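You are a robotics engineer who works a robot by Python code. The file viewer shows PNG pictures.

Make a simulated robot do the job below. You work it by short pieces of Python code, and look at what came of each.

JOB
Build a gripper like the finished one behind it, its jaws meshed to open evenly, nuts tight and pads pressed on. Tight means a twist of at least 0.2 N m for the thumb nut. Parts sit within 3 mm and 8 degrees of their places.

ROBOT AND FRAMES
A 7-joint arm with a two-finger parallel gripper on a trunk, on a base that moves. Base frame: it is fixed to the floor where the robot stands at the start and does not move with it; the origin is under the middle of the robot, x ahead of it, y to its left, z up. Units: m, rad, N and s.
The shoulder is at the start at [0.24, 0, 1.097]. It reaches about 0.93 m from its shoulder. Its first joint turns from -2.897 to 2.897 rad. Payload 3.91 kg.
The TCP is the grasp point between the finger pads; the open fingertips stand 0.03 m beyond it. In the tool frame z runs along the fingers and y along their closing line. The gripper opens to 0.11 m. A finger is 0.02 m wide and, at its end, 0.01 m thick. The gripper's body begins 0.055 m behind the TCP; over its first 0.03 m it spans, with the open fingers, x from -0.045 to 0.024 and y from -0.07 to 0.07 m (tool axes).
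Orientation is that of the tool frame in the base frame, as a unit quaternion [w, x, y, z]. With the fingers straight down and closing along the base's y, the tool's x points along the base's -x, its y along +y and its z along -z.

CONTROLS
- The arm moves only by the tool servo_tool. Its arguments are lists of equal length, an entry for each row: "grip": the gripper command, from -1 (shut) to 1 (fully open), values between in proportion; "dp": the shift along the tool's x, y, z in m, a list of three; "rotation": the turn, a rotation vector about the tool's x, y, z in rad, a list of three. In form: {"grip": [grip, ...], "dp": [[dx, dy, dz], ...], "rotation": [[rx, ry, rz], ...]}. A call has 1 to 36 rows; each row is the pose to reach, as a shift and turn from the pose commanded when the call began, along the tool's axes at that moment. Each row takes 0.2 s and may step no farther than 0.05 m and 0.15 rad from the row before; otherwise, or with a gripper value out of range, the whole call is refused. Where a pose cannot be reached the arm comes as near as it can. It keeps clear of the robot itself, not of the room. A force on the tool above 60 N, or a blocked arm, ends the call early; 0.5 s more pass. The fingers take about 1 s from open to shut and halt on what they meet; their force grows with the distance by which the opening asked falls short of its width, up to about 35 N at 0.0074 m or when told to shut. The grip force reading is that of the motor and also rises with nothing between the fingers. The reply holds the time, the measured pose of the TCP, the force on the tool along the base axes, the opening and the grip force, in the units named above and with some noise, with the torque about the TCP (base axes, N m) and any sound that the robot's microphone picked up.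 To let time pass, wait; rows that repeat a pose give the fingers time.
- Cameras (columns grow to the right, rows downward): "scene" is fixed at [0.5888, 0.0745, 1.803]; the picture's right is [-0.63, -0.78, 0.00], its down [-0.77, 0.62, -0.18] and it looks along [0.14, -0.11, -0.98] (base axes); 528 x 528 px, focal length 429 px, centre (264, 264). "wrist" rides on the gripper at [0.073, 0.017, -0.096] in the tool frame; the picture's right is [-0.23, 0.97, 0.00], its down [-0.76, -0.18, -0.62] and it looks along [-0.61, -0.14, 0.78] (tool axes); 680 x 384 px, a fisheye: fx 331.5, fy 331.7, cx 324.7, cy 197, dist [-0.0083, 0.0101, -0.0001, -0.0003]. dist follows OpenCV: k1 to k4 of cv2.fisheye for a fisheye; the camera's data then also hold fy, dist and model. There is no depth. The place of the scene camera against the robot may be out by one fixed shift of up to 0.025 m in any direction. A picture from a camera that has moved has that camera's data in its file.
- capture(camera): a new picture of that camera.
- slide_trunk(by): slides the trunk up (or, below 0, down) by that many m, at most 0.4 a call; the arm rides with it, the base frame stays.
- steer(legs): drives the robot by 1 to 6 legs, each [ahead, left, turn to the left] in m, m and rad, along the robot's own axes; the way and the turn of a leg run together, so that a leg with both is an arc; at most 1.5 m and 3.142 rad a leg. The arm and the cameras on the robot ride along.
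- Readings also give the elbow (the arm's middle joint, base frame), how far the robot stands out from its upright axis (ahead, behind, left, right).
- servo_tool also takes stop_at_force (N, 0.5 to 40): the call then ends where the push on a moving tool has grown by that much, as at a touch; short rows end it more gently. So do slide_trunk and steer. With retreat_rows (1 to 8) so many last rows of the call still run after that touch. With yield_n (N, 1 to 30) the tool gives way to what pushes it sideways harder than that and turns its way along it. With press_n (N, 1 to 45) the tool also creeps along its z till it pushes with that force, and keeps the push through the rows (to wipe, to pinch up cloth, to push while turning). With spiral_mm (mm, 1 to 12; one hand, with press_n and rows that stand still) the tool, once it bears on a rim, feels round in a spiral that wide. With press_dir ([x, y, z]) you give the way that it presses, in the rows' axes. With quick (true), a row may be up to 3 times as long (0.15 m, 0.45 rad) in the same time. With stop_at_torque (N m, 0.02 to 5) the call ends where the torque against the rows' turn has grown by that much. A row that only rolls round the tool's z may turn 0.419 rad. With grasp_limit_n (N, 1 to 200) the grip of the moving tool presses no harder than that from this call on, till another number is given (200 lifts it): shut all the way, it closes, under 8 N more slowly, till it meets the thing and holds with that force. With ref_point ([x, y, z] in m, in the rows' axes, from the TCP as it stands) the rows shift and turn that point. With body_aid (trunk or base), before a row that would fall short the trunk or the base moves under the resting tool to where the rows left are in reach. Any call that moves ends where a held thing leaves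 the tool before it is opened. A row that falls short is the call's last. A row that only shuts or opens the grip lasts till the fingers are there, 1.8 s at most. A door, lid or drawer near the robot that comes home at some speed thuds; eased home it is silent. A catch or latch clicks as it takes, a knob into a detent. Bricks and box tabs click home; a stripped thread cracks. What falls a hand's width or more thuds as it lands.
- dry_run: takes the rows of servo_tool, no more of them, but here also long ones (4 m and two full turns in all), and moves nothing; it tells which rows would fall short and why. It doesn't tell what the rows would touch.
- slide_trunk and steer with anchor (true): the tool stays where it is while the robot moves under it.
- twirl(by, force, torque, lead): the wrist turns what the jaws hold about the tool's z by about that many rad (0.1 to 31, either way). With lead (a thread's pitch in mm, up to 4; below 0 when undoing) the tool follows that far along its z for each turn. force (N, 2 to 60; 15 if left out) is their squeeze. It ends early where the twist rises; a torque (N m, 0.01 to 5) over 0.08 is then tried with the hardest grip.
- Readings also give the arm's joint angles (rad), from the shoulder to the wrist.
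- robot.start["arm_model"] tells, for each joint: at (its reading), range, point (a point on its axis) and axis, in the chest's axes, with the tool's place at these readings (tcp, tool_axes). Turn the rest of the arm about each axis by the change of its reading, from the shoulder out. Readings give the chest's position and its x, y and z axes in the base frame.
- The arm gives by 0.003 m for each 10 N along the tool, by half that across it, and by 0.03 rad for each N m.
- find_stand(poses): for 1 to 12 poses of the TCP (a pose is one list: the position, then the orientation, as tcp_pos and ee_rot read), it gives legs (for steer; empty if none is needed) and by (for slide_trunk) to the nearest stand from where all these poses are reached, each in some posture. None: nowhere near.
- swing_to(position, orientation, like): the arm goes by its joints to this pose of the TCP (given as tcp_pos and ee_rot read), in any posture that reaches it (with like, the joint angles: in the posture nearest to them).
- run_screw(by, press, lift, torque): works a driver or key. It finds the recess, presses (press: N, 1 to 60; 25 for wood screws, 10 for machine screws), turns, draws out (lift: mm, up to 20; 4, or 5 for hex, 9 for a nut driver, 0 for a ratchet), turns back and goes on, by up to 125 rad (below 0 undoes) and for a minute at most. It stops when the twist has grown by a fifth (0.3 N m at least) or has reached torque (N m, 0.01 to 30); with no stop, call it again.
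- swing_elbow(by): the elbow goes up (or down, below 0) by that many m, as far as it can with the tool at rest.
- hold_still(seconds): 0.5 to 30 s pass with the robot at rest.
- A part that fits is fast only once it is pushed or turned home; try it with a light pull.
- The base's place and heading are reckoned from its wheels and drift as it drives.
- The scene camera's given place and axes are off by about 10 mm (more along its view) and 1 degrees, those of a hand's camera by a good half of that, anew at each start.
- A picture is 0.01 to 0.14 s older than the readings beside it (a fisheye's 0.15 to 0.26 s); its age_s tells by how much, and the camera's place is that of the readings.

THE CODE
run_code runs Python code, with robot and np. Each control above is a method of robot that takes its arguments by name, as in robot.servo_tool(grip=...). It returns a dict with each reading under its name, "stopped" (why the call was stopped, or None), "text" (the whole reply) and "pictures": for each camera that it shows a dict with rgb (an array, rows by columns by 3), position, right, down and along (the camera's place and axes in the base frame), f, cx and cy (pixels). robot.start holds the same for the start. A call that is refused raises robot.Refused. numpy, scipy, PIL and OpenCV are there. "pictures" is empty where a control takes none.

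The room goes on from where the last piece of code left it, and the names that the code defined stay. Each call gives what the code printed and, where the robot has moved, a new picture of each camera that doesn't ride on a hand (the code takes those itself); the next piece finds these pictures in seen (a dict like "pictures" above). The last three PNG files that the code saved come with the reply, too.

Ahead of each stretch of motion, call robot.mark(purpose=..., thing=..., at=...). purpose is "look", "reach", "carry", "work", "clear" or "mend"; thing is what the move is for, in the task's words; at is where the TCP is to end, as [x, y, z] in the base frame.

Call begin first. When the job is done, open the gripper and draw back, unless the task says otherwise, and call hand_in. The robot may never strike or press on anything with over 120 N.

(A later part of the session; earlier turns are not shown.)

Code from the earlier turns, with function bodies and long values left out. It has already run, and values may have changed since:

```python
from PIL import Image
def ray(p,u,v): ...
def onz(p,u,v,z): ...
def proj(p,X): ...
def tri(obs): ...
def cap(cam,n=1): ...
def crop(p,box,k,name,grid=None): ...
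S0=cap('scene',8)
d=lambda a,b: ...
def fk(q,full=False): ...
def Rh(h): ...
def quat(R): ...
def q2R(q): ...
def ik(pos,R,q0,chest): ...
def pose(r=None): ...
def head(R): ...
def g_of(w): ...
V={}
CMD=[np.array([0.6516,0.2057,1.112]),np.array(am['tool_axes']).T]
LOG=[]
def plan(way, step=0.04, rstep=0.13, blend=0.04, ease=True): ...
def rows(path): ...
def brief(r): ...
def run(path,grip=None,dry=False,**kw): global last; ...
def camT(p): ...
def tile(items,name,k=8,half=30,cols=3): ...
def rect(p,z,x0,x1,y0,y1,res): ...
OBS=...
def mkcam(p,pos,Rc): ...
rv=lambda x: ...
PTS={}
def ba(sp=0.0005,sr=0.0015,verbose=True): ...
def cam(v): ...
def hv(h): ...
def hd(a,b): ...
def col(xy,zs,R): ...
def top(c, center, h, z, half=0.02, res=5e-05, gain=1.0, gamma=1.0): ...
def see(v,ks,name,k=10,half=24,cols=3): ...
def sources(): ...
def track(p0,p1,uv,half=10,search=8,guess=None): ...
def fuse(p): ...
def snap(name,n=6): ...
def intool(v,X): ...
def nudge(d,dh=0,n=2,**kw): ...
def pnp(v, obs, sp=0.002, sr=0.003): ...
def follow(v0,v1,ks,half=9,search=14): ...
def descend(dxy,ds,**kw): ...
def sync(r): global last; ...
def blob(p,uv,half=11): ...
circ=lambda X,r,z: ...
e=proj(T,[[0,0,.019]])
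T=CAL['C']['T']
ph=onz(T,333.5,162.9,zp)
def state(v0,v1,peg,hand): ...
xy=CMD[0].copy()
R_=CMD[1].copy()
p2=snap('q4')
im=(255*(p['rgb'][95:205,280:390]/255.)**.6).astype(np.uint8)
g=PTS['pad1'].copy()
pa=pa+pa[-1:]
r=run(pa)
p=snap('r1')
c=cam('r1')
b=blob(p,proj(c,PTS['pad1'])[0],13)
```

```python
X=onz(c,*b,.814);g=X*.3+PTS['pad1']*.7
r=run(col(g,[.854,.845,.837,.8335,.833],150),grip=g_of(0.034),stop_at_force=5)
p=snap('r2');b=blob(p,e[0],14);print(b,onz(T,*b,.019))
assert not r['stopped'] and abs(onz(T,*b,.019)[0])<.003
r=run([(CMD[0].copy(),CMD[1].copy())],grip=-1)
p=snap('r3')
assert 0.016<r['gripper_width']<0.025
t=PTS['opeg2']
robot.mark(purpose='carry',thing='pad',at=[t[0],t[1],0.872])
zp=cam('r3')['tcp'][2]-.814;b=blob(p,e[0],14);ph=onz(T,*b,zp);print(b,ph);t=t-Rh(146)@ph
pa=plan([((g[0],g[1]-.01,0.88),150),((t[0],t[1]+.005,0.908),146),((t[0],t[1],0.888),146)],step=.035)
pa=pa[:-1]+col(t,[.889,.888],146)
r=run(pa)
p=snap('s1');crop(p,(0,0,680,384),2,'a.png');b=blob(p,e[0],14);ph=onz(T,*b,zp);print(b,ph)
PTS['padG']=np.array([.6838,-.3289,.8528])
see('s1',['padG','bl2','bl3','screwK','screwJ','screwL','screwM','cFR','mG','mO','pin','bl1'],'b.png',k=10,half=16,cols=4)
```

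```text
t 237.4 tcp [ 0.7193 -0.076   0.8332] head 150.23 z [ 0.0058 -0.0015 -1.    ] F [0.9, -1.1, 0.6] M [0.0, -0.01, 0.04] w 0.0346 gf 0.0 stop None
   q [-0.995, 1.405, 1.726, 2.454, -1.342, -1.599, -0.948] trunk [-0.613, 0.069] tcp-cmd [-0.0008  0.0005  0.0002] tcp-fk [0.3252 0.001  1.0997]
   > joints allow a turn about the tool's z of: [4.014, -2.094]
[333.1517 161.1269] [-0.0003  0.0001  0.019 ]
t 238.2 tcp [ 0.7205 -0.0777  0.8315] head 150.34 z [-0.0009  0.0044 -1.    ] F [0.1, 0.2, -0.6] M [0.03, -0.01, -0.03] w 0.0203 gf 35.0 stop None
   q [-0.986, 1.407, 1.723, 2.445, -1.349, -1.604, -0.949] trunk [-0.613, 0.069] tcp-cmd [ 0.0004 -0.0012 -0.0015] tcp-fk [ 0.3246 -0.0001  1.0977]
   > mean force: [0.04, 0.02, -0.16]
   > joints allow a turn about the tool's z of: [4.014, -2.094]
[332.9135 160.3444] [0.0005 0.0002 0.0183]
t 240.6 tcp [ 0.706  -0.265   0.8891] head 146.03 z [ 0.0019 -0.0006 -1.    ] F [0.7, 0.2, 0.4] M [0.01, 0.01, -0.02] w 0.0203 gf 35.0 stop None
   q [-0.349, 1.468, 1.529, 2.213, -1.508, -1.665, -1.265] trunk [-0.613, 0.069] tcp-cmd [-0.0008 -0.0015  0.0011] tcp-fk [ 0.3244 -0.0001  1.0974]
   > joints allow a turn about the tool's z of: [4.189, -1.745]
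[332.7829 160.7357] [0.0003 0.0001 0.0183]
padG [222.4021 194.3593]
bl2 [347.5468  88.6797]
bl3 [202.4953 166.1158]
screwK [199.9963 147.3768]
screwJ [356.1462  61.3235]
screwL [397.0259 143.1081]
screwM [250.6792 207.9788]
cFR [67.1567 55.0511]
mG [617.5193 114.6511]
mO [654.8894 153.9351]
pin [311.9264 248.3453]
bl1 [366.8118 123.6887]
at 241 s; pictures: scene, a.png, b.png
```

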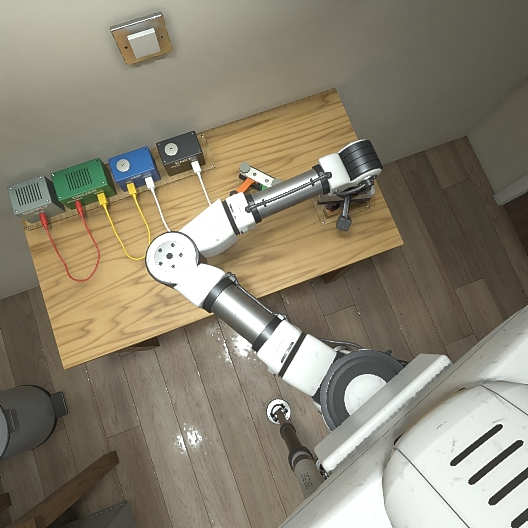

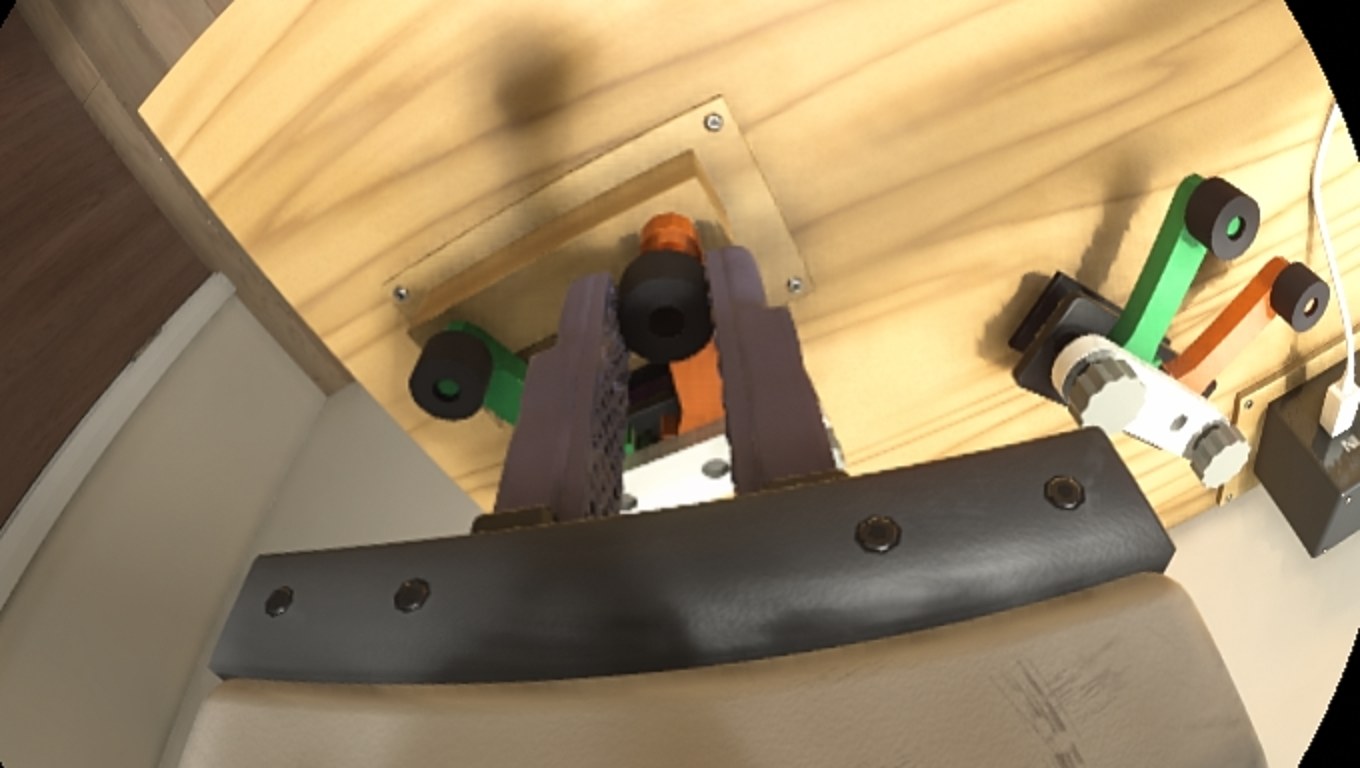

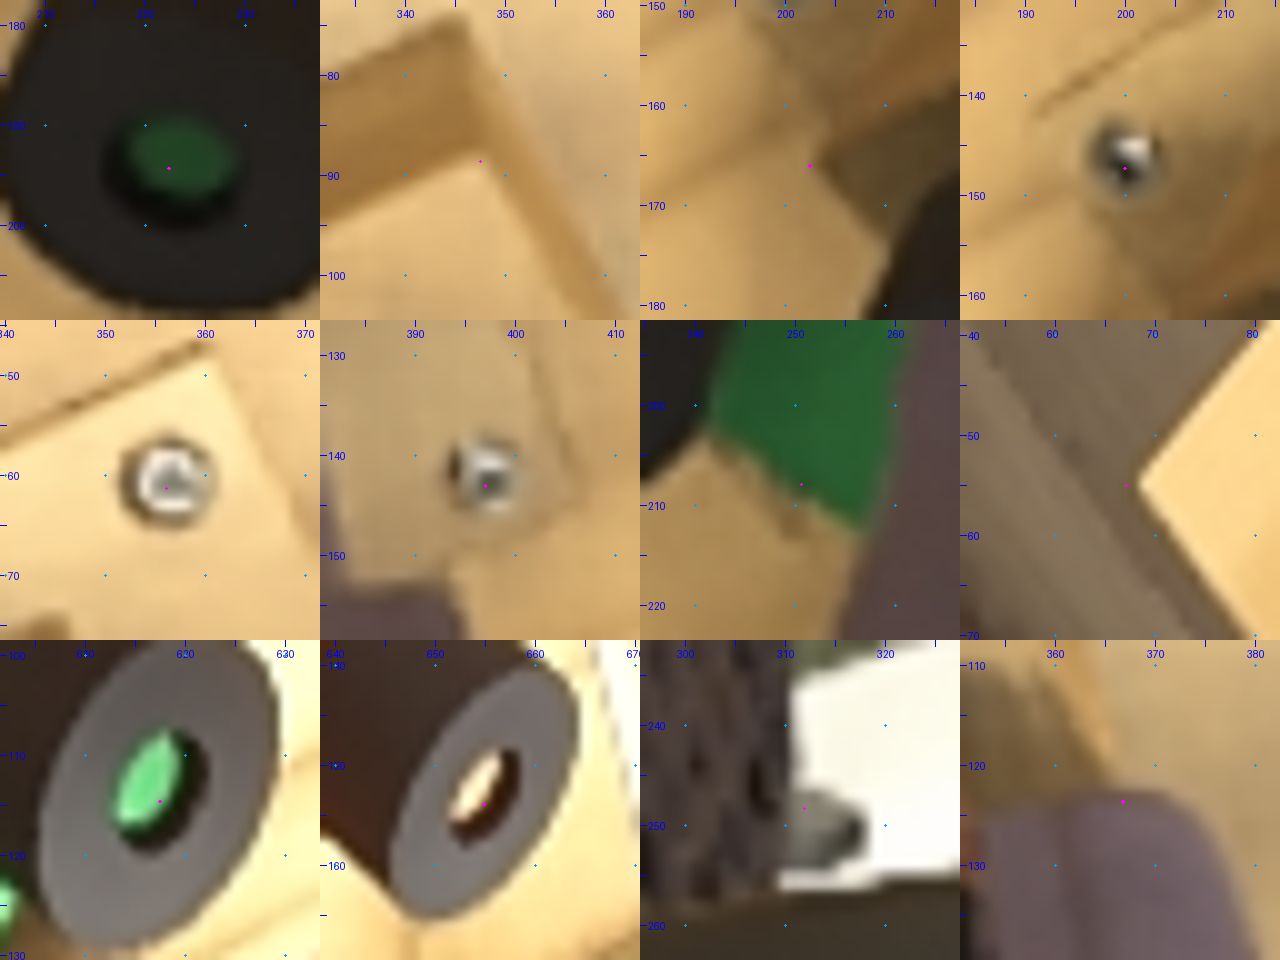

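```python
o=dict(bl2=(347.7,87.5),bl3=(203,165.3),screwK=(200.2,146.3),screwJ=(356.6,60.8),screwL=(397.4,142.4),cFR=(68,54.8),mG=(617.7,113.6),mO=(655,153))
for k,a in o.items(): OBS[k]['s1']=a
KS=list(o);ph=onz(T,*b,.0186)
c=pnp('s1',o);off=intool('s1',PTS['opeg2'])-ph;print('off',off)
Y=PTS['opeg2'];tile([(V['s1'],333,126,proj(c,circ(Y,.0075,.838)+circ(Y,.0037,.838)))],'a.png',k=14,half=25)
r=nudge([off[0]*.9,off[1]*.9,.003],n=3)
p=snap('s2');state('s1','s2','opeg2',ph)
```

```text
pnp [ 0.0002 -0.0004  0.0005  0.0008  0.001   0.0011] [ 0.1  0.2 -0.  -0.   0.3  0.4 -0.2 -0.2 -0.1 -0.1 -0.1 -0.3 -0.1  0.
  0.1  0. ]
off [0.0008 0.0016 0.0191]
t 241.6 tcp [ 0.7063 -0.2629  0.8855] head 145.92 z [ 0.0038 -0.0012 -1.    ] F [0.7, 0.3, 0.0] M [-0.03, -0.02, -0.02] w 0.0203 gf 34.9 stop None
   q [-0.354, 1.463, 1.539, 2.217, -1.499, -1.662, -1.262] trunk [-0.613, 0.069] tcp-cmd [-0.0007 -0.001   0.0005] tcp-fk [0.3252 0.0002 1.098 ]
   > joints allow a turn about the tool's z of: [4.189, -1.745]
bl2 [344.3434  91.8878] 0.98
bl3 [198.9453 170.3177] 0.97
screwK [196.3321 150.6027] 0.93
screwJ [353.5872  64.3692] 0.88
screwL [395.0153 146.3899] 0.76
cFR [63.5282 58.4791] 0.97
mG [618.7997 117.753 ] 0.96
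mO [656.0961 156.8041] 0.96
pnp [ 0.0003  0.      0.0005  0.0016  0.0006 -0.0004] [ 0.1  0.3 -0.1 -0.1  0.4  0.4 -0.1 -0.3 -0.1 -0.2 -0.1 -0.1  0.1  0.1]
off [ 0.0001 -0.0005  0.0156] [ 0.0033 -0.0023 -1.    ] [ 0.7068 -0.2627  0.8855]
at 242 s; pictures: scene, a.png
```

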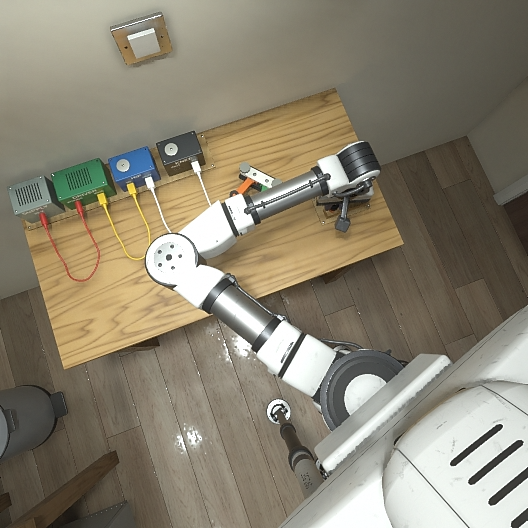

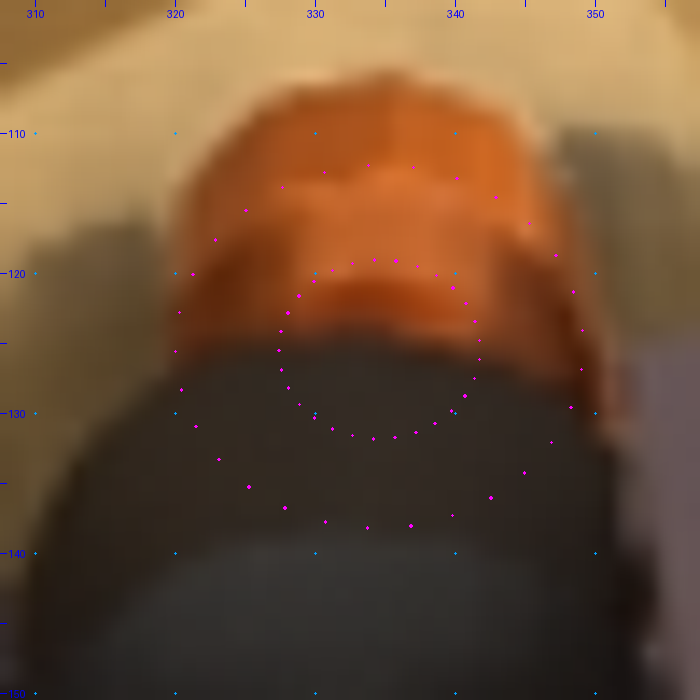

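```python
robot.mark(purpose='work',thing='pad',at=[CMD[0][0],CMD[0][1],0.872])
r=descend((-.0001,-.0005),np.arange(1,17)*.00125,stop_at_force=19)
p=snap('s3');state('s2','s3','opeg2',ph)
im=(255*(p['rgb'][95:205,280:390]/255.)**.6).astype(np.uint8);Image.fromarray(im).resize((770,770),Image.BICUBIC).save('a.png')
```

```text
t 245.0 tcp [ 0.7066 -0.2619  0.8728] head 145.92 z [ 0.0046 -0.0056 -1.    ] F [-0.5, 1.1, 17.5] M [0.07, 0.04, -0.04] w 0.0203 gf 34.9 stop None
   q [-0.358, 1.445, 1.574, 2.213, -1.461, -1.642, -1.257] trunk [-0.613, 0.069] tcp-cmd [-0.0002  0.0005  0.0078] tcp-fk [0.3242 0.0017 1.1005]
   > joints allow a turn about the tool's z of: [4.189, -1.745]
   > heard: snap
bl2 [346.4124 101.4594] 0.96
bl3 [192.432  182.5891] 0.97
screwK [190.1715 161.1294] 0.93
screwJ [356.1514  70.8717] 0.82
cFR [51.8088 64.427 ] 0.95
mG [633.4117 129.1457] 0.97
mO [668.4586 166.9434] 0.95
pnp [ 0.0004 -0.0002  0.0019  0.      0.0013  0.0011] [-0.   0.2  0.   0.3  0.5  0.1 -0.2 -0.6 -0.2 -0.2  0.1 -0.4 -0.2  0.6]
off [ 0.0001 -0.0002  0.0021] [ 0.0051 -0.0047 -1.    ] [ 0.7067 -0.263   0.872 ]
at 245 s; pictures: scene, a.png
```

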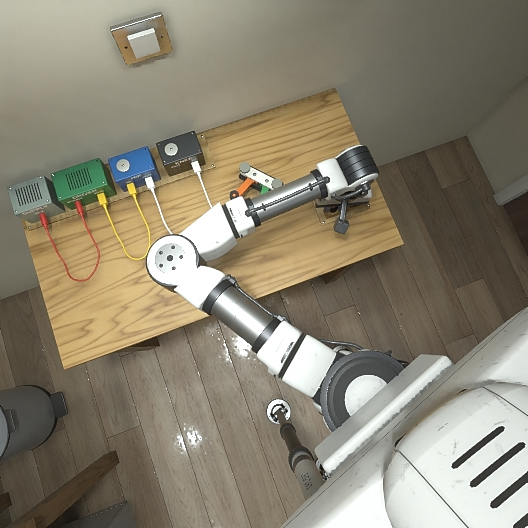

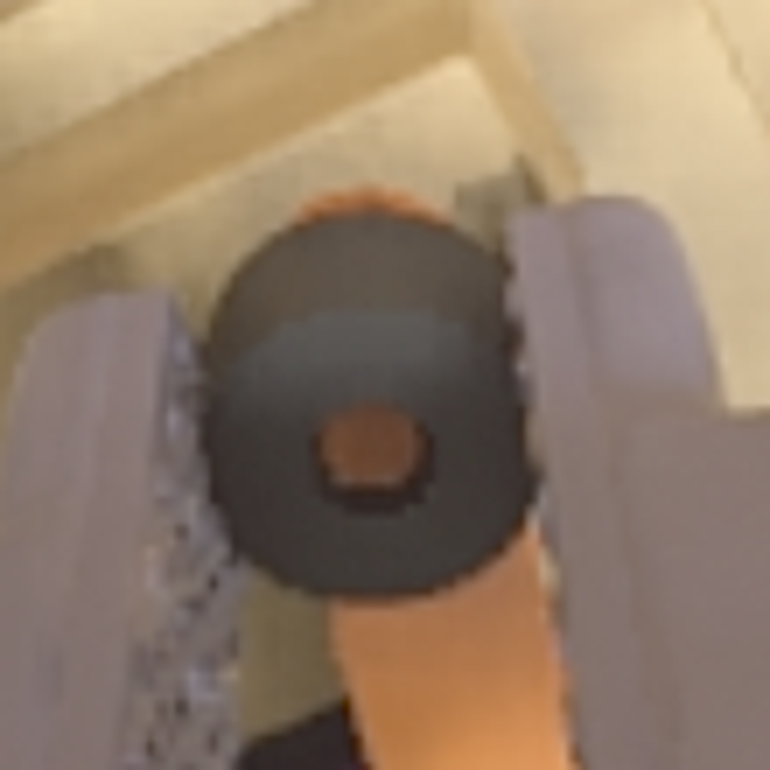

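```python
xy=CMD[0].copy();R_=CMD[1].copy()
r=run(col(xy,[.869,.872,.874,.8755,.8765,.8765,.8765],R_))
p2=snap('s4');state('s3','s4','opeg2',ph)
im=(255*(np.hstack([x['rgb'][95:205,280:390] for x in (p,p2)])/255.)**.6).astype(np.uint8);Image.fromarray(im).resize((1540,770),Image.BICUBIC).save('a.png')
```

```text
t 246.5 tcp [ 0.7063 -0.2637  0.8773] head 146.03 z [ 0.0032 -0.0031 -1.    ] F [-0.3, 0.1, -0.4] M [-0.01, -0.03, -0.02] w 0.0203 gf 35.2 stop None
   q [-0.356, 1.45, 1.559, 2.215, -1.477, -1.651, -1.26] trunk [-0.613, 0.069] tcp-cmd [-0.0005 -0.0013  0.0008] tcp-fk [ 0.325  -0.0001  1.0989]
   > mean force: [0.6, 0.03, -1.17]
   > joints allow a turn about the tool's z of: [4.189, -1.745]
   > heard: pop
bl2 [346.3878  97.2905] 0.97
bl3 [195.0643 177.5548] 0.99
screwK [192.6527 157.0326] 0.94
screwJ [355.926   67.8738] 0.89
cFR [56.5516 61.7135] 0.98
mG [628.8788 124.8891] 0.98
mO [664.5398 163.7164] 0.97
pnp [ 0.0006 -0.0002 -0.0008  0.0011  0.0014  0.0006] [-0.   0.4  0.   0.2  0.6  0.  -0.2 -0.3 -0.2 -0.4 -0.1 -0.2 -0.   0.1]
off [0.0004 0.     0.0068] [ 0.0022 -0.0033 -1.    ] [ 0.7068 -0.2634  0.8767]
at 247 s; pictures: scene, a.png
```

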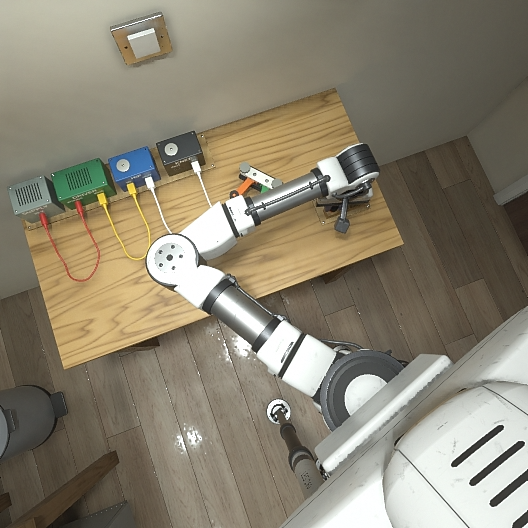

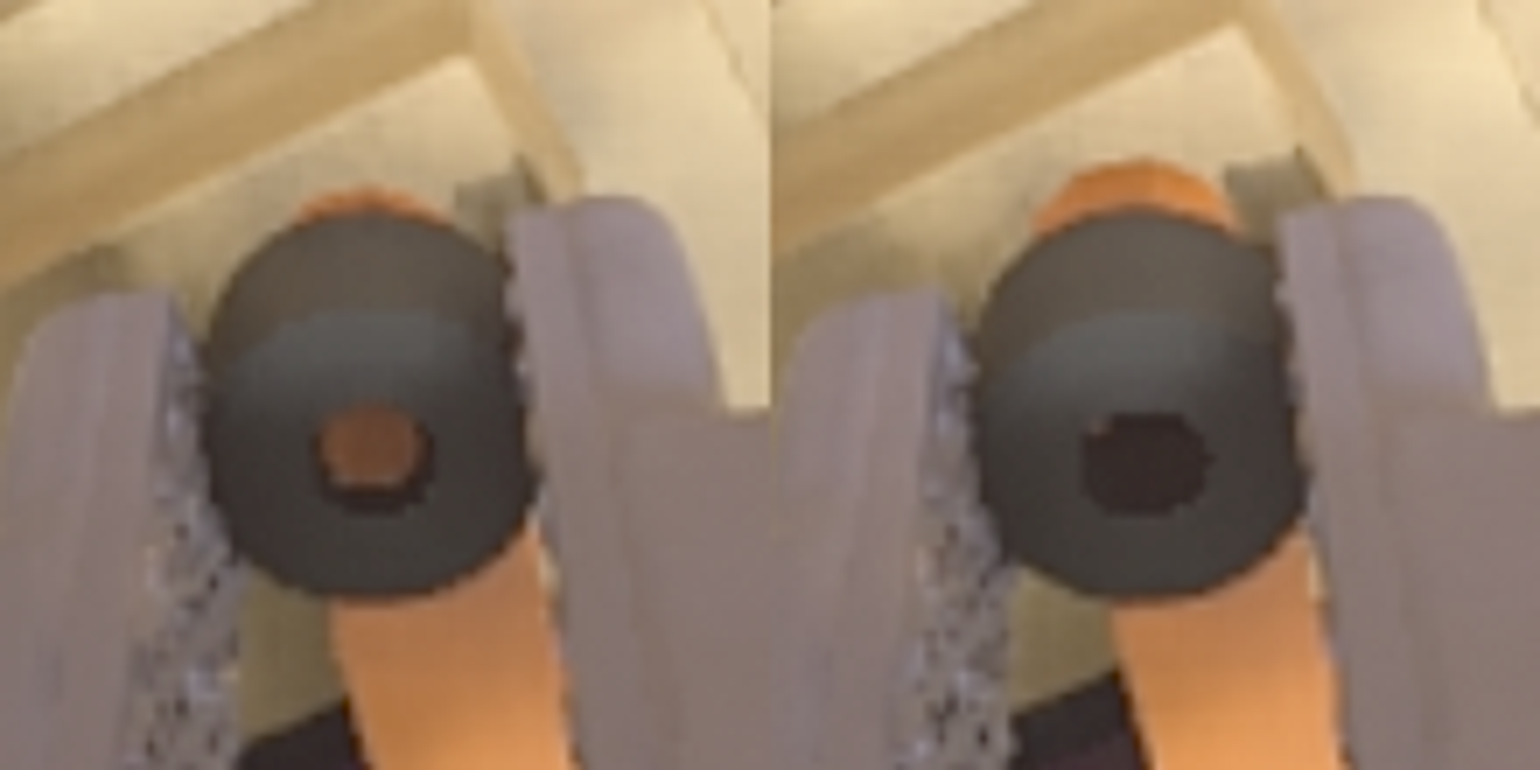

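```python
robot.mark(purpose='mend',thing='pad',at=[CMD[0][0],CMD[0][1],0.872])
r=run(col(xy,[.881,.888,.893,.893,.890,.887,.886],R_))
p=snap('s5');state('s2','s5','opeg2',ph);print(blob(p,e[0],14))
c=cam('s5');tile([(p,333,126,proj(c,circ(Y,.0075,.838)+circ(Y,.0037,.838))),(V['s2'],333,126,proj(cam('s2'),circ(Y,.0075,.838)+circ(Y,.0037,.838)))],'a.png',k=14,half=25)
```

```text
t 248.2 tcp [ 0.7076 -0.2627  0.8859] head 146.03 z [ 0.0019 -0.0006 -1.    ] F [-0.3, -0.5, -0.1] M [0.01, 0.01, 0.0] w 0.0203 gf 35.2 stop None
   q [-0.354, 1.47, 1.543, 2.211, -1.503, -1.653, -1.26] trunk [-0.613, 0.069] tcp-cmd [ 0.0008 -0.0003 -0.0001] tcp-fk [0.3247 0.001  1.0987]
   > joints allow a turn about the tool's z of: [4.189, -1.745]
bl2 [344.9177  90.5187] 0.98
bl3 [200.185  168.1391] 0.98
screwK [197.446  149.4108] 0.96
screwJ [353.8468  63.3943] 0.83
cFR [65.4243 57.3725] 0.97
mG [617.3363 116.2636] 0.96
mO [655.1977 155.1407] 0.98
pnp [-0.0004 -0.0001  0.0008  0.0008  0.0014  0.0018] [-0.1  0.2 -0.1  0.2  0.5  0.  -0.1 -0.4 -0.1 -0.2  0.  -0.2 -0.1  0.2]
off [ 0.0002 -0.0002  0.0173] [ 0.0018 -0.0015 -1.    ] [ 0.7068 -0.2631  0.8872]
[333.0431 160.9693]
at 248 s; pictures: scene, a.png
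```

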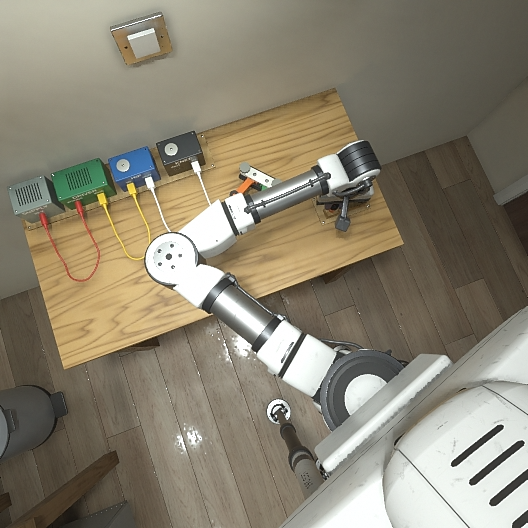

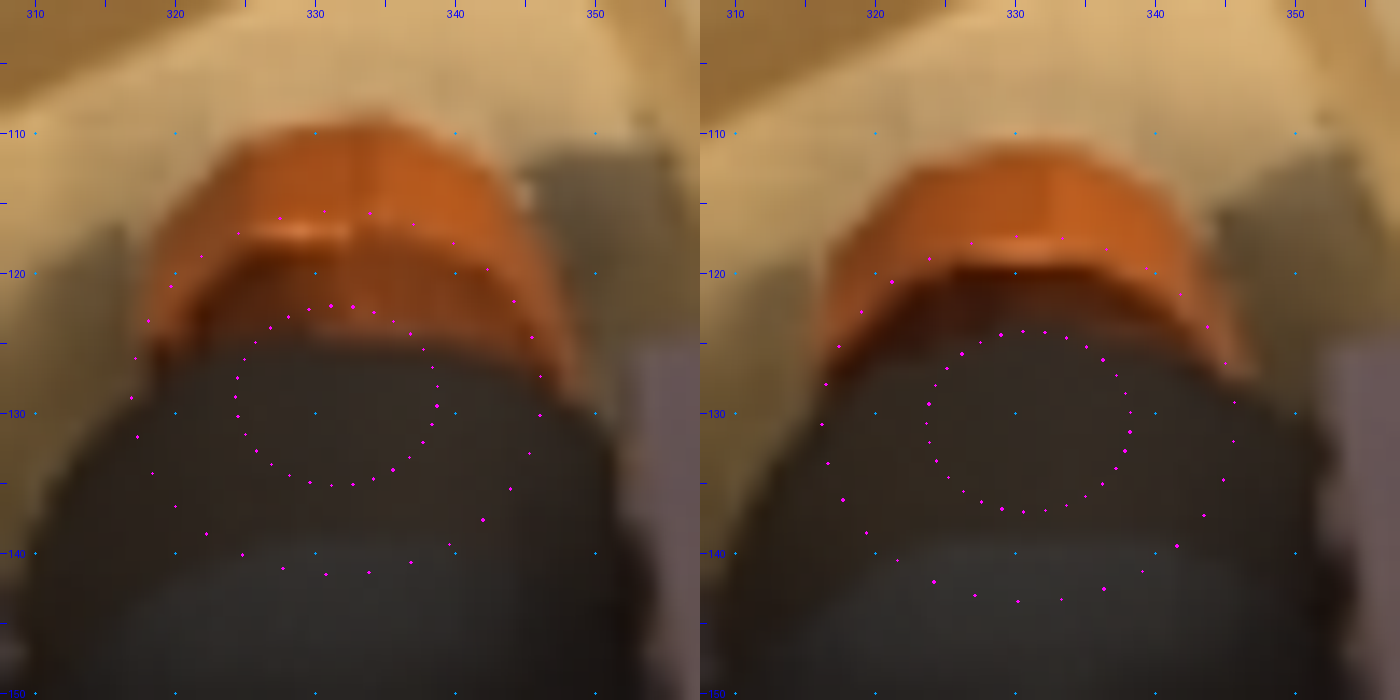

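```python
r=descend((0,.0001),np.arange(1,18)*.00127,stop_at_force=22)
p=snap('s6');state('s3','s6','opeg2',ph)
im=(255*(p['rgb'][95:205,280:390]/255.)**.6).astype(np.uint8);Image.fromarray(im).resize((770,770),Image.BICUBIC).save('a.png')
```

```text
t 251.8 tcp [ 0.7076 -0.264   0.8721] head 145.81 z [ 0.0065 -0.0062 -1.    ] F [-1.9, 0.5, 17.5] M [-0.05, -0.05, 0.01] w 0.0204 gf 35.3 stop None
   q [-0.36, 1.449, 1.576, 2.217, -1.459, -1.637, -1.258] trunk [-0.613, 0.069] tcp-cmd [ 0.0008 -0.0017  0.0077] tcp-fk [ 0.3253 -0.0007  1.0996]
   > joints allow a turn about the tool's z of: [4.189, -1.745]
   > heard: snap
bl2 [345.9525 101.0355] 0.99
bl3 [192.1603 182.2981] 0.99
screwK [189.7135 160.5522] 0.94
screwJ [355.8821  70.3164] 0.87
cFR [51.0569 64.182 ] 0.99
mG [633.3824 128.5145] 0.95
mO [667.8214 166.9895] 0.98
pnp [ 0.0001  0.0004  0.0027  0.0001  0.0008 -0.0007] [ 0.1  0.2 -0.1  0.2  0.6  0.2 -0.3 -0.6 -0.1 -0.2 -0.2 -0.1  0.1  0.2]
off [ 0.0003 -0.0003  0.0021] [ 0.0088 -0.0065 -0.9999] [ 0.7068 -0.263   0.872 ]
at 252 s; pictures: scene, a.png
```

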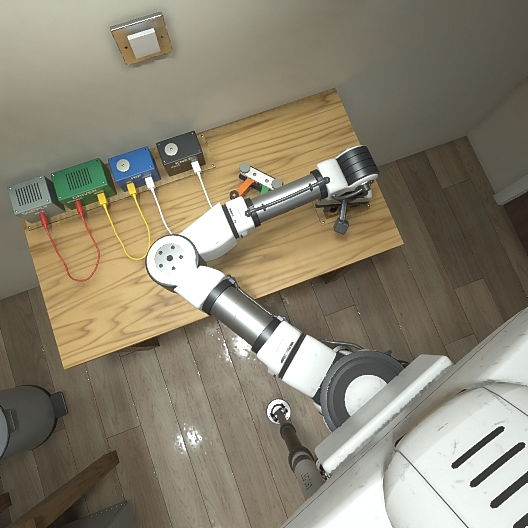

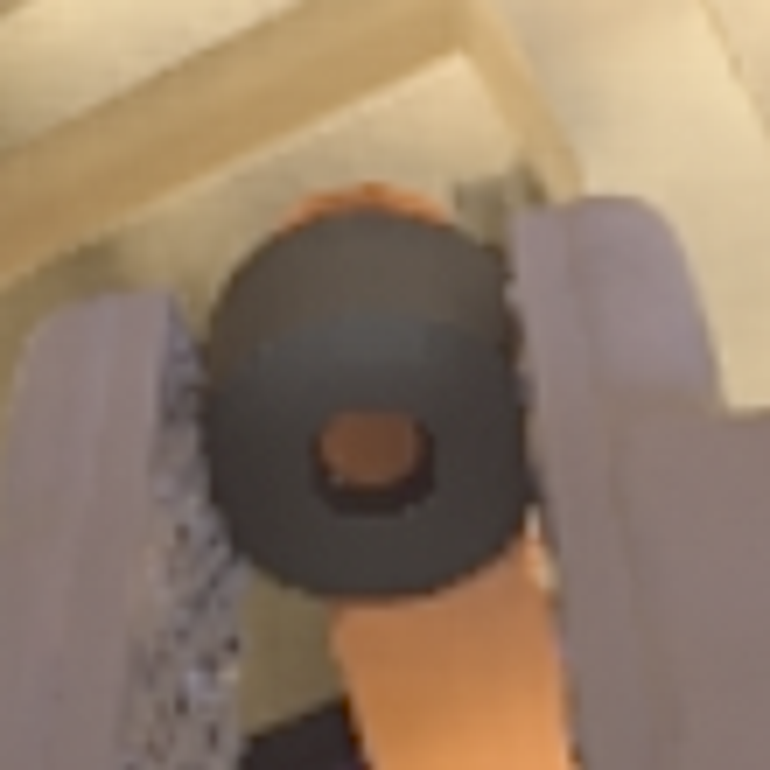

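```python
robot.mark(purpose='work',thing='pad',at=[CMD[0][0],CMD[0][1],0.873])
xy=CMD[0].copy();R_=CMD[1].copy()
r=run(col(xy,[.868,.871,.8722,.8725],R_))
if r['contact_force'][2]>-2:
    r=descend((0,0),-np.arange(1,9)*.00035,stop_at_force=2.2)
p2=snap('s7');state('s6','s7','opeg2',ph)
im=(255*(np.hstack([x['rgb'][95:205,280:390] for x in (p,p2)])/255.)**.6).astype(np.uint8);Image.fromarray(im).resize((1540,770),Image.BICUBIC).save('a.png')
```

```text
t 252.7 tcp [ 0.7078 -0.2642  0.8726] head 145.92 z [ 0.0052 -0.0037 -1.    ] F [-0.1, 0.2, 0.2] M [0.0, 0.0, -0.02] w 0.0204 gf 34.6 stop None
   q [-0.358, 1.449, 1.573, 2.215, -1.466, -1.642, -1.258] trunk [-0.613, 0.069] tcp-cmd [ 0.001  -0.0019  0.0001] tcp-fk [ 0.3261 -0.0011  1.0992]
   > joints allow a turn about the tool's z of: [4.189, -1.745]
t 254.5 tcp [ 0.707  -0.2639  0.8731] head 145.92 z [ 0.0038 -0.0012 -1.    ] F [0.0, -1.4, -1.1] M [0.04, 0.05, 0.0] w 0.0204 gf 35.3 stop stopped in row 6: the force on the tool changed by as much as was asked; the commanded pose now lies on the row's line, as far along as the tool got
   q [-0.356, 1.449, 1.569, 2.213, -1.471, -1.644, -1.258] trunk [-0.614, 0.068] tcp-cmd [0. 0. 0.] tcp-fk [ 0.3256 -0.0002  1.0984]
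   > joints allow a turn about the tool's z of: [4.189, -1.745]
   > stopped in row 6: the force on the tool changed by as much as was asked; the commanded pose now lies on the row's line, as far along as the tool got
bl2 [346.6007  99.9707] 0.96
bl3 [192.9227 181.0753] 0.99
screwK [190.5899 159.6412] 0.94
screwJ [355.9481  69.6699] 0.88
cFR [53.3635 63.349 ] 0.99
mG [632.076  127.3669] 0.98
mO [667.0552 166.236 ] 0.98
pnp [ 0.     -0.0001  0.0003  0.0011  0.0015 -0.0005] [-0.2  0.1  0.1  0.1  0.7  0.3 -0.1 -0.3 -0.3 -0.3 -0.1 -0.1  0.   0.1]
off [ 0.0004 -0.0001  0.0035] [ 0.002  -0.0013 -1.    ] [ 0.7069 -0.2634  0.8734]
at 254 s; pictures: scene, a.png
```

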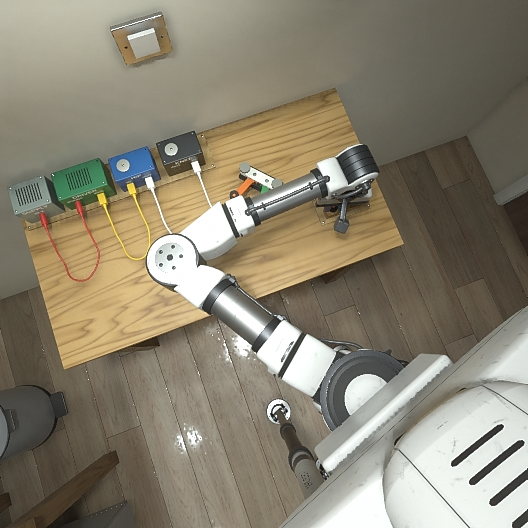

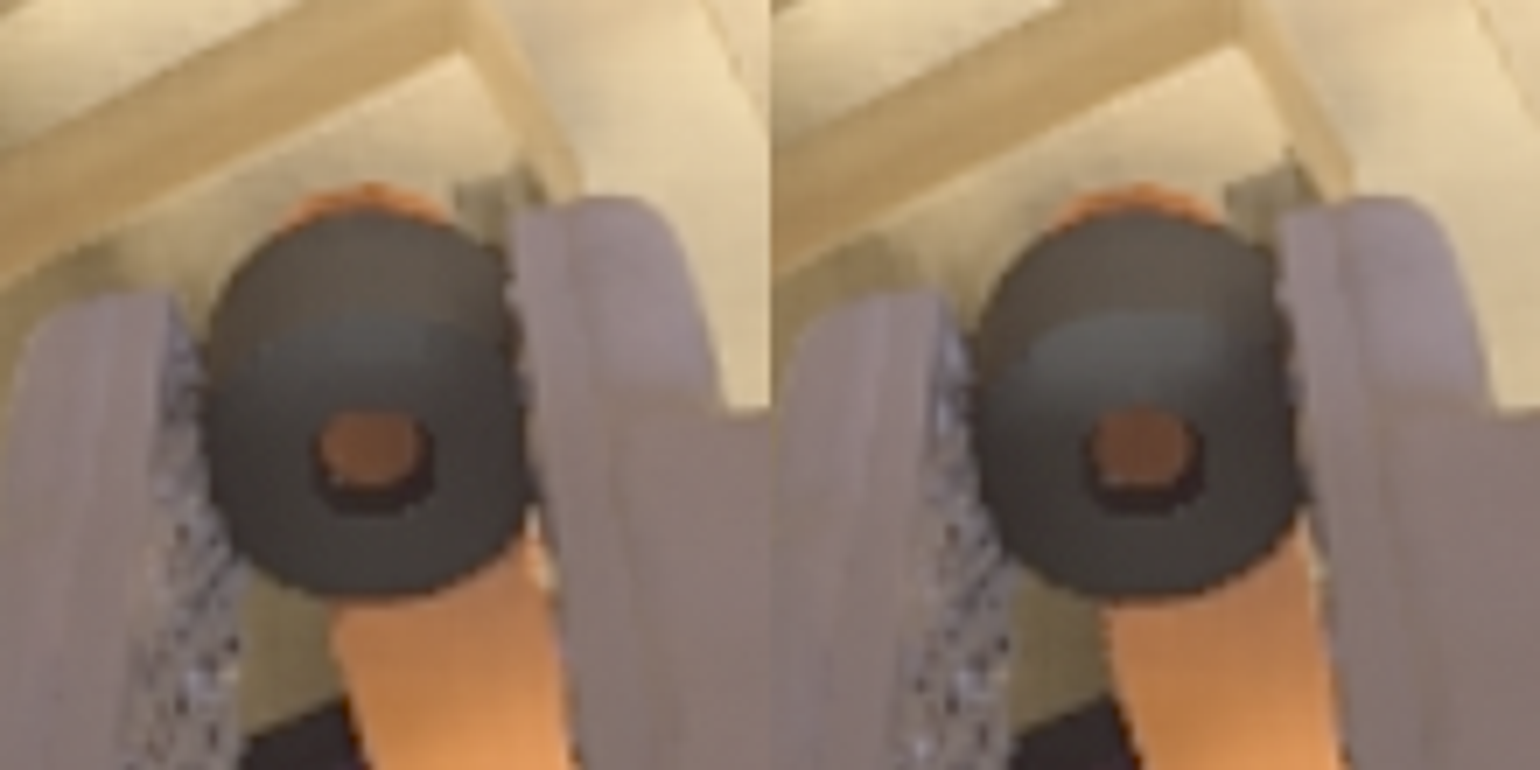

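```python
robot.mark(purpose='clear',thing='pad',at=[0.66,-0.17,1.0])
r=run(col(CMD[0],[.8724,.8722,.8722],CMD[1].copy()),grip=[-1,g_of(.04),g_of(.04)])
p=snap('s8');state('s7','s8','opeg2',ph)
assert r['gripper_width']>.03
pa=plan([((CMD[0][0],CMD[0][1],0.925),146),((0.66,-0.17,1.0),146)],step=.035);pa=pa+pa[-1:]
r=run(pa,grip=[g_of(.04)]*3+[1]*(len(pa)-3))
p=snap('z1');crop(p,(140,40,600,280),3,'a.png')
SF=cap('scene',8)
Image.fromarray(np.hstack([x['rgb'][110:260,210:390] for x in (S0,SF)])).resize((1440,600),Image.BICUBIC).save('b.png')
crop(V['s8'],(120,40,680,280),3,'c.png')
for nm,a in [('model',(255,180)),('boxes',(130,165)),('red',(70,270)),('white',(190,243))]: print(nm,track(S0,SF,a,half=7,search=4))
```

```text
t 255.5 tcp [ 0.706  -0.2616  0.8728] head 145.92 z [ 0.0038 -0.0012 -1.    ] F [0.3, 0.9, -0.5] M [0.01, 0.03, 0.03] w 0.0404 gf 0.0 stop None
   q [-0.358, 1.447, 1.571, 2.213, -1.468, -1.644, -1.258] trunk [-0.614, 0.068] tcp-cmd [-0.0008  0.0007  0.0006] tcp-fk [0.3241 0.0016 1.0991]
   > joints allow a turn about the tool's z of: [4.189, -1.745]
bl2 [346.4947 100.5377] 0.96
bl3 [192.3809 181.9862] 0.99
screwK [190.0542 160.3683] 0.94
screwJ [356.0887  70.2427] 0.87
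cFR [52.3733 63.851 ] 0.99
mG [633.0651 128.6547] 0.93
mO [667.8063 167.391 ] 0.97
pnp [ 0.0006 -0.0009 -0.0002  0.0017  0.0009 -0.0005] [-0.1  0.4  0.   0.1  0.6  0.2 -0.2 -0.3 -0.2 -0.5 -0.1 -0.2  0.   0.1]
off [ 0.0004 -0.0001  0.0025] [ 0.0025 -0.0022 -1.    ] [ 0.7069 -0.2632  0.8724]
t 257.5 tcp [ 0.6599 -0.1701  1.0013] head 145.92 z [ 0.0052 -0.0037 -1.    ] F [-0.9, -0.5, -0.1] M [0.0, -0.03, -0.02] w 0.1101 gf 0.0 stop None
   q [-0.62, 1.695, 1.239, 2.456, -1.902, -1.679, -1.279] trunk [-0.614, 0.068] tcp-cmd [-0.0001 -0.0001  0.0013] tcp-fk [0.325  0.001  1.0995]
   > joints allow a turn about the tool's z of: [4.363, -1.92]
model (array([255.0619, 180.0324]), 0.9912523627281189)
boxes (array([130.0401, 165.035 ]), 0.9952465295791626)
red (array([ 70.01  , 269.9826]), 0.9989595413208008)
white (array([188.4531, 243.3609]), -0.036860764026641846)
at 258 s; pictures: scene, a.png, b.png, c.png
```

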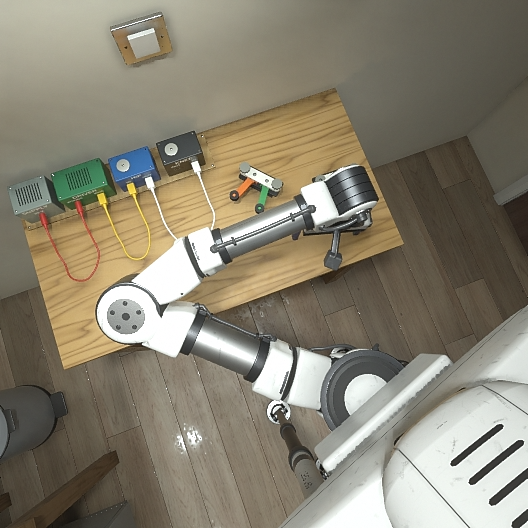

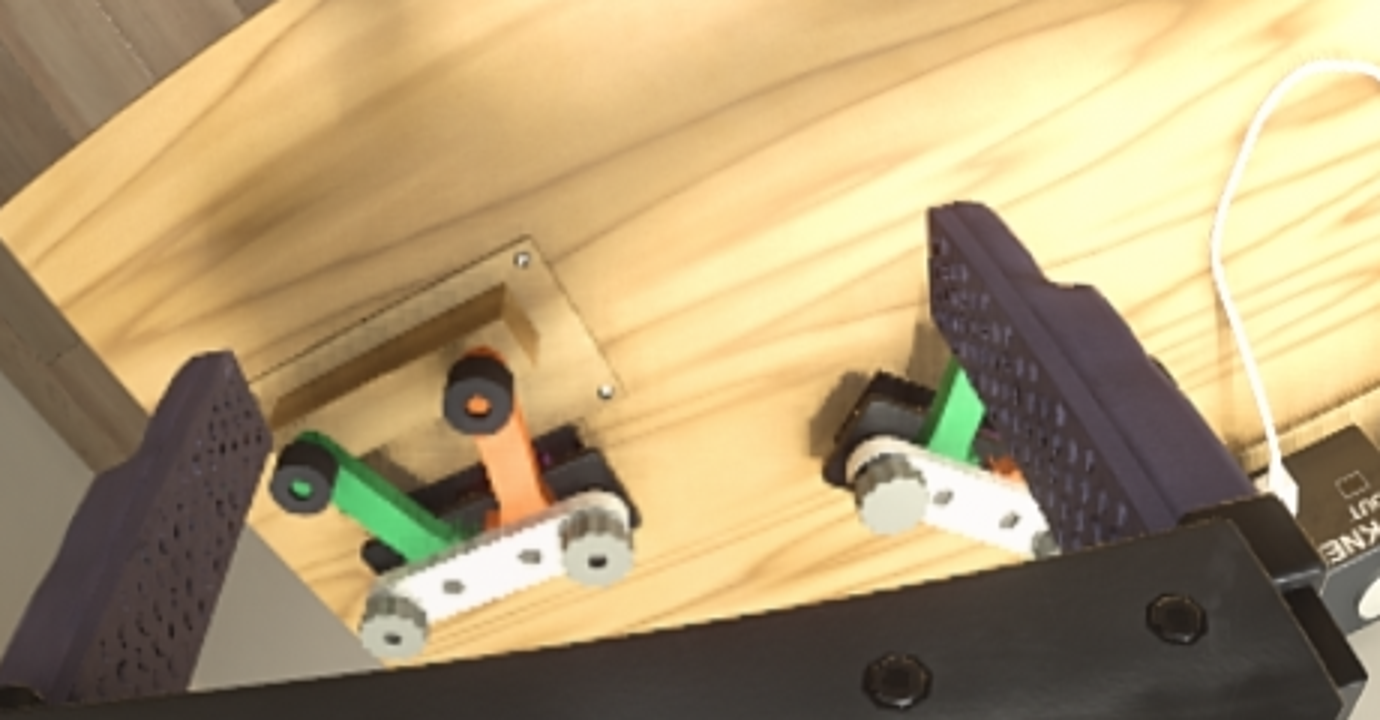

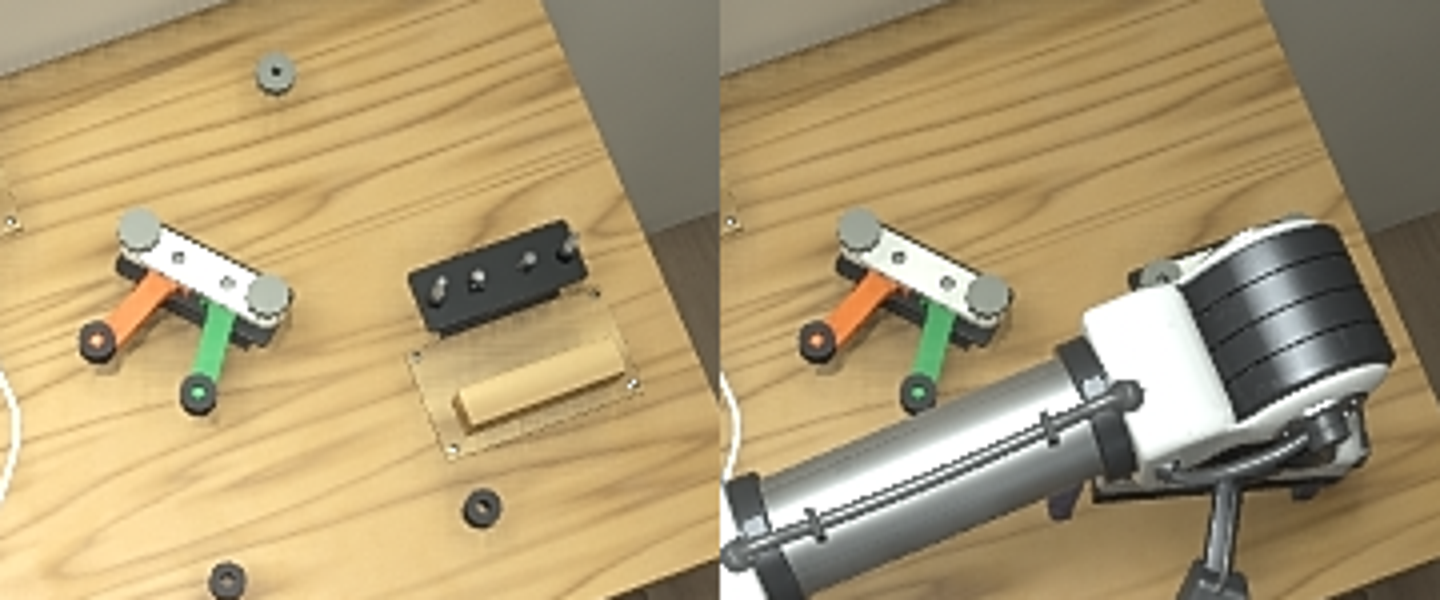

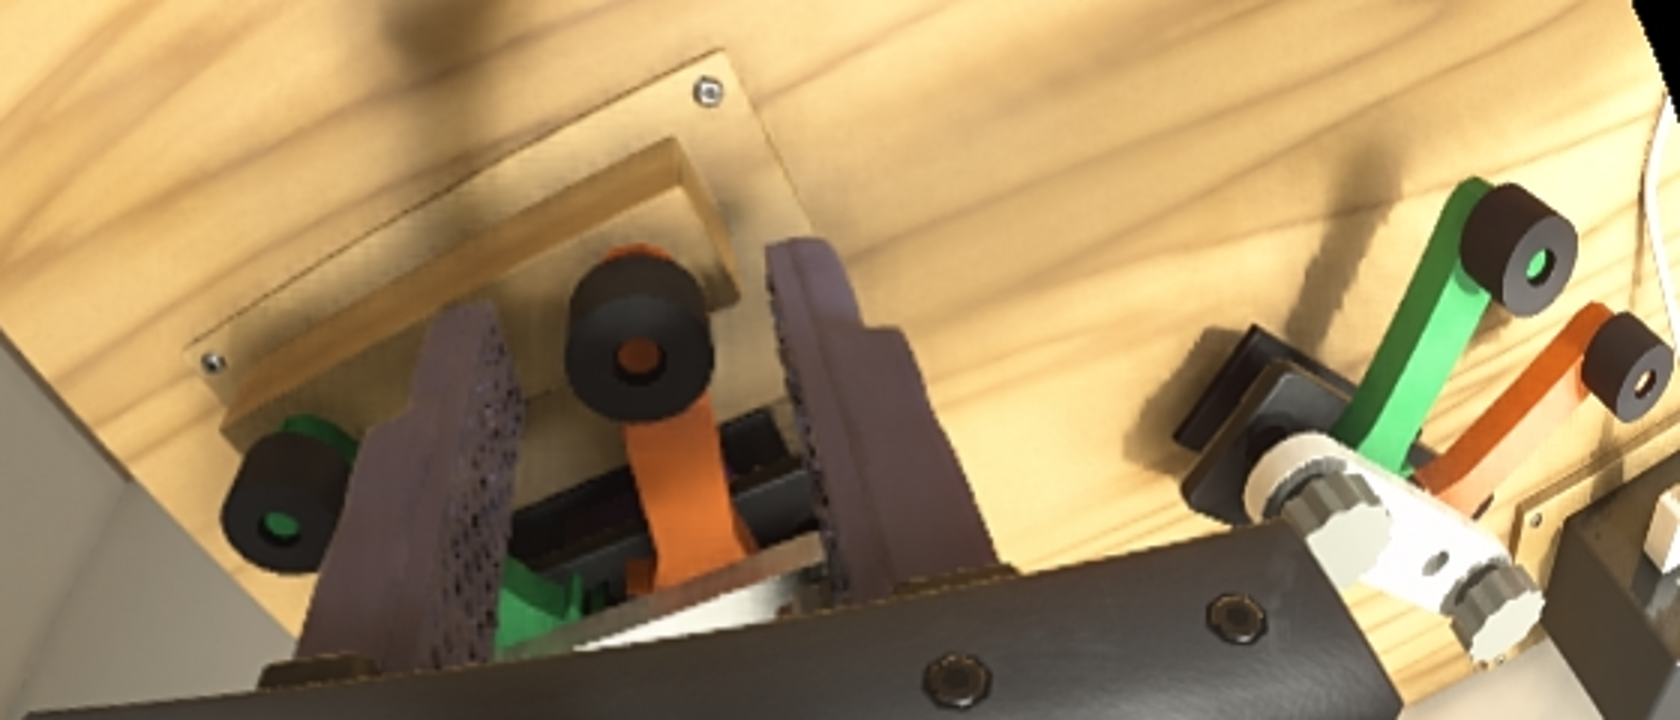

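```python
c=cam('s8');po=onz(c,333,160.8,.853);pg=onz(c,212,215.2,.853)
j=(hd(PTS['studL'],PTS['studR'])+hd(PTS['shaft'],PTS['pin']))/2+90
print('orange',hd(po,PTS['shaft'])-j,'green',hd(pg,PTS['pin'])-j,'pad gap',np.linalg.norm(po-pg),'model',np.linalg.norm(PTS['mG']-PTS['mO']))
print([l for x in LOG for l in x[2]['text'].split('\n') if 'heard' in l])
```

```text
orange -15.569895502511677 green 15.997024795906178 pad gap 0.07017381940174434 model 0.06609361995596977
['heard: snap', 'heard: snap', 'heard: pop', 'heard: snap']
at 258 s; pictures: none, as the robot has not moved
```

Request:
hand_in()

```text
Handed in.
```

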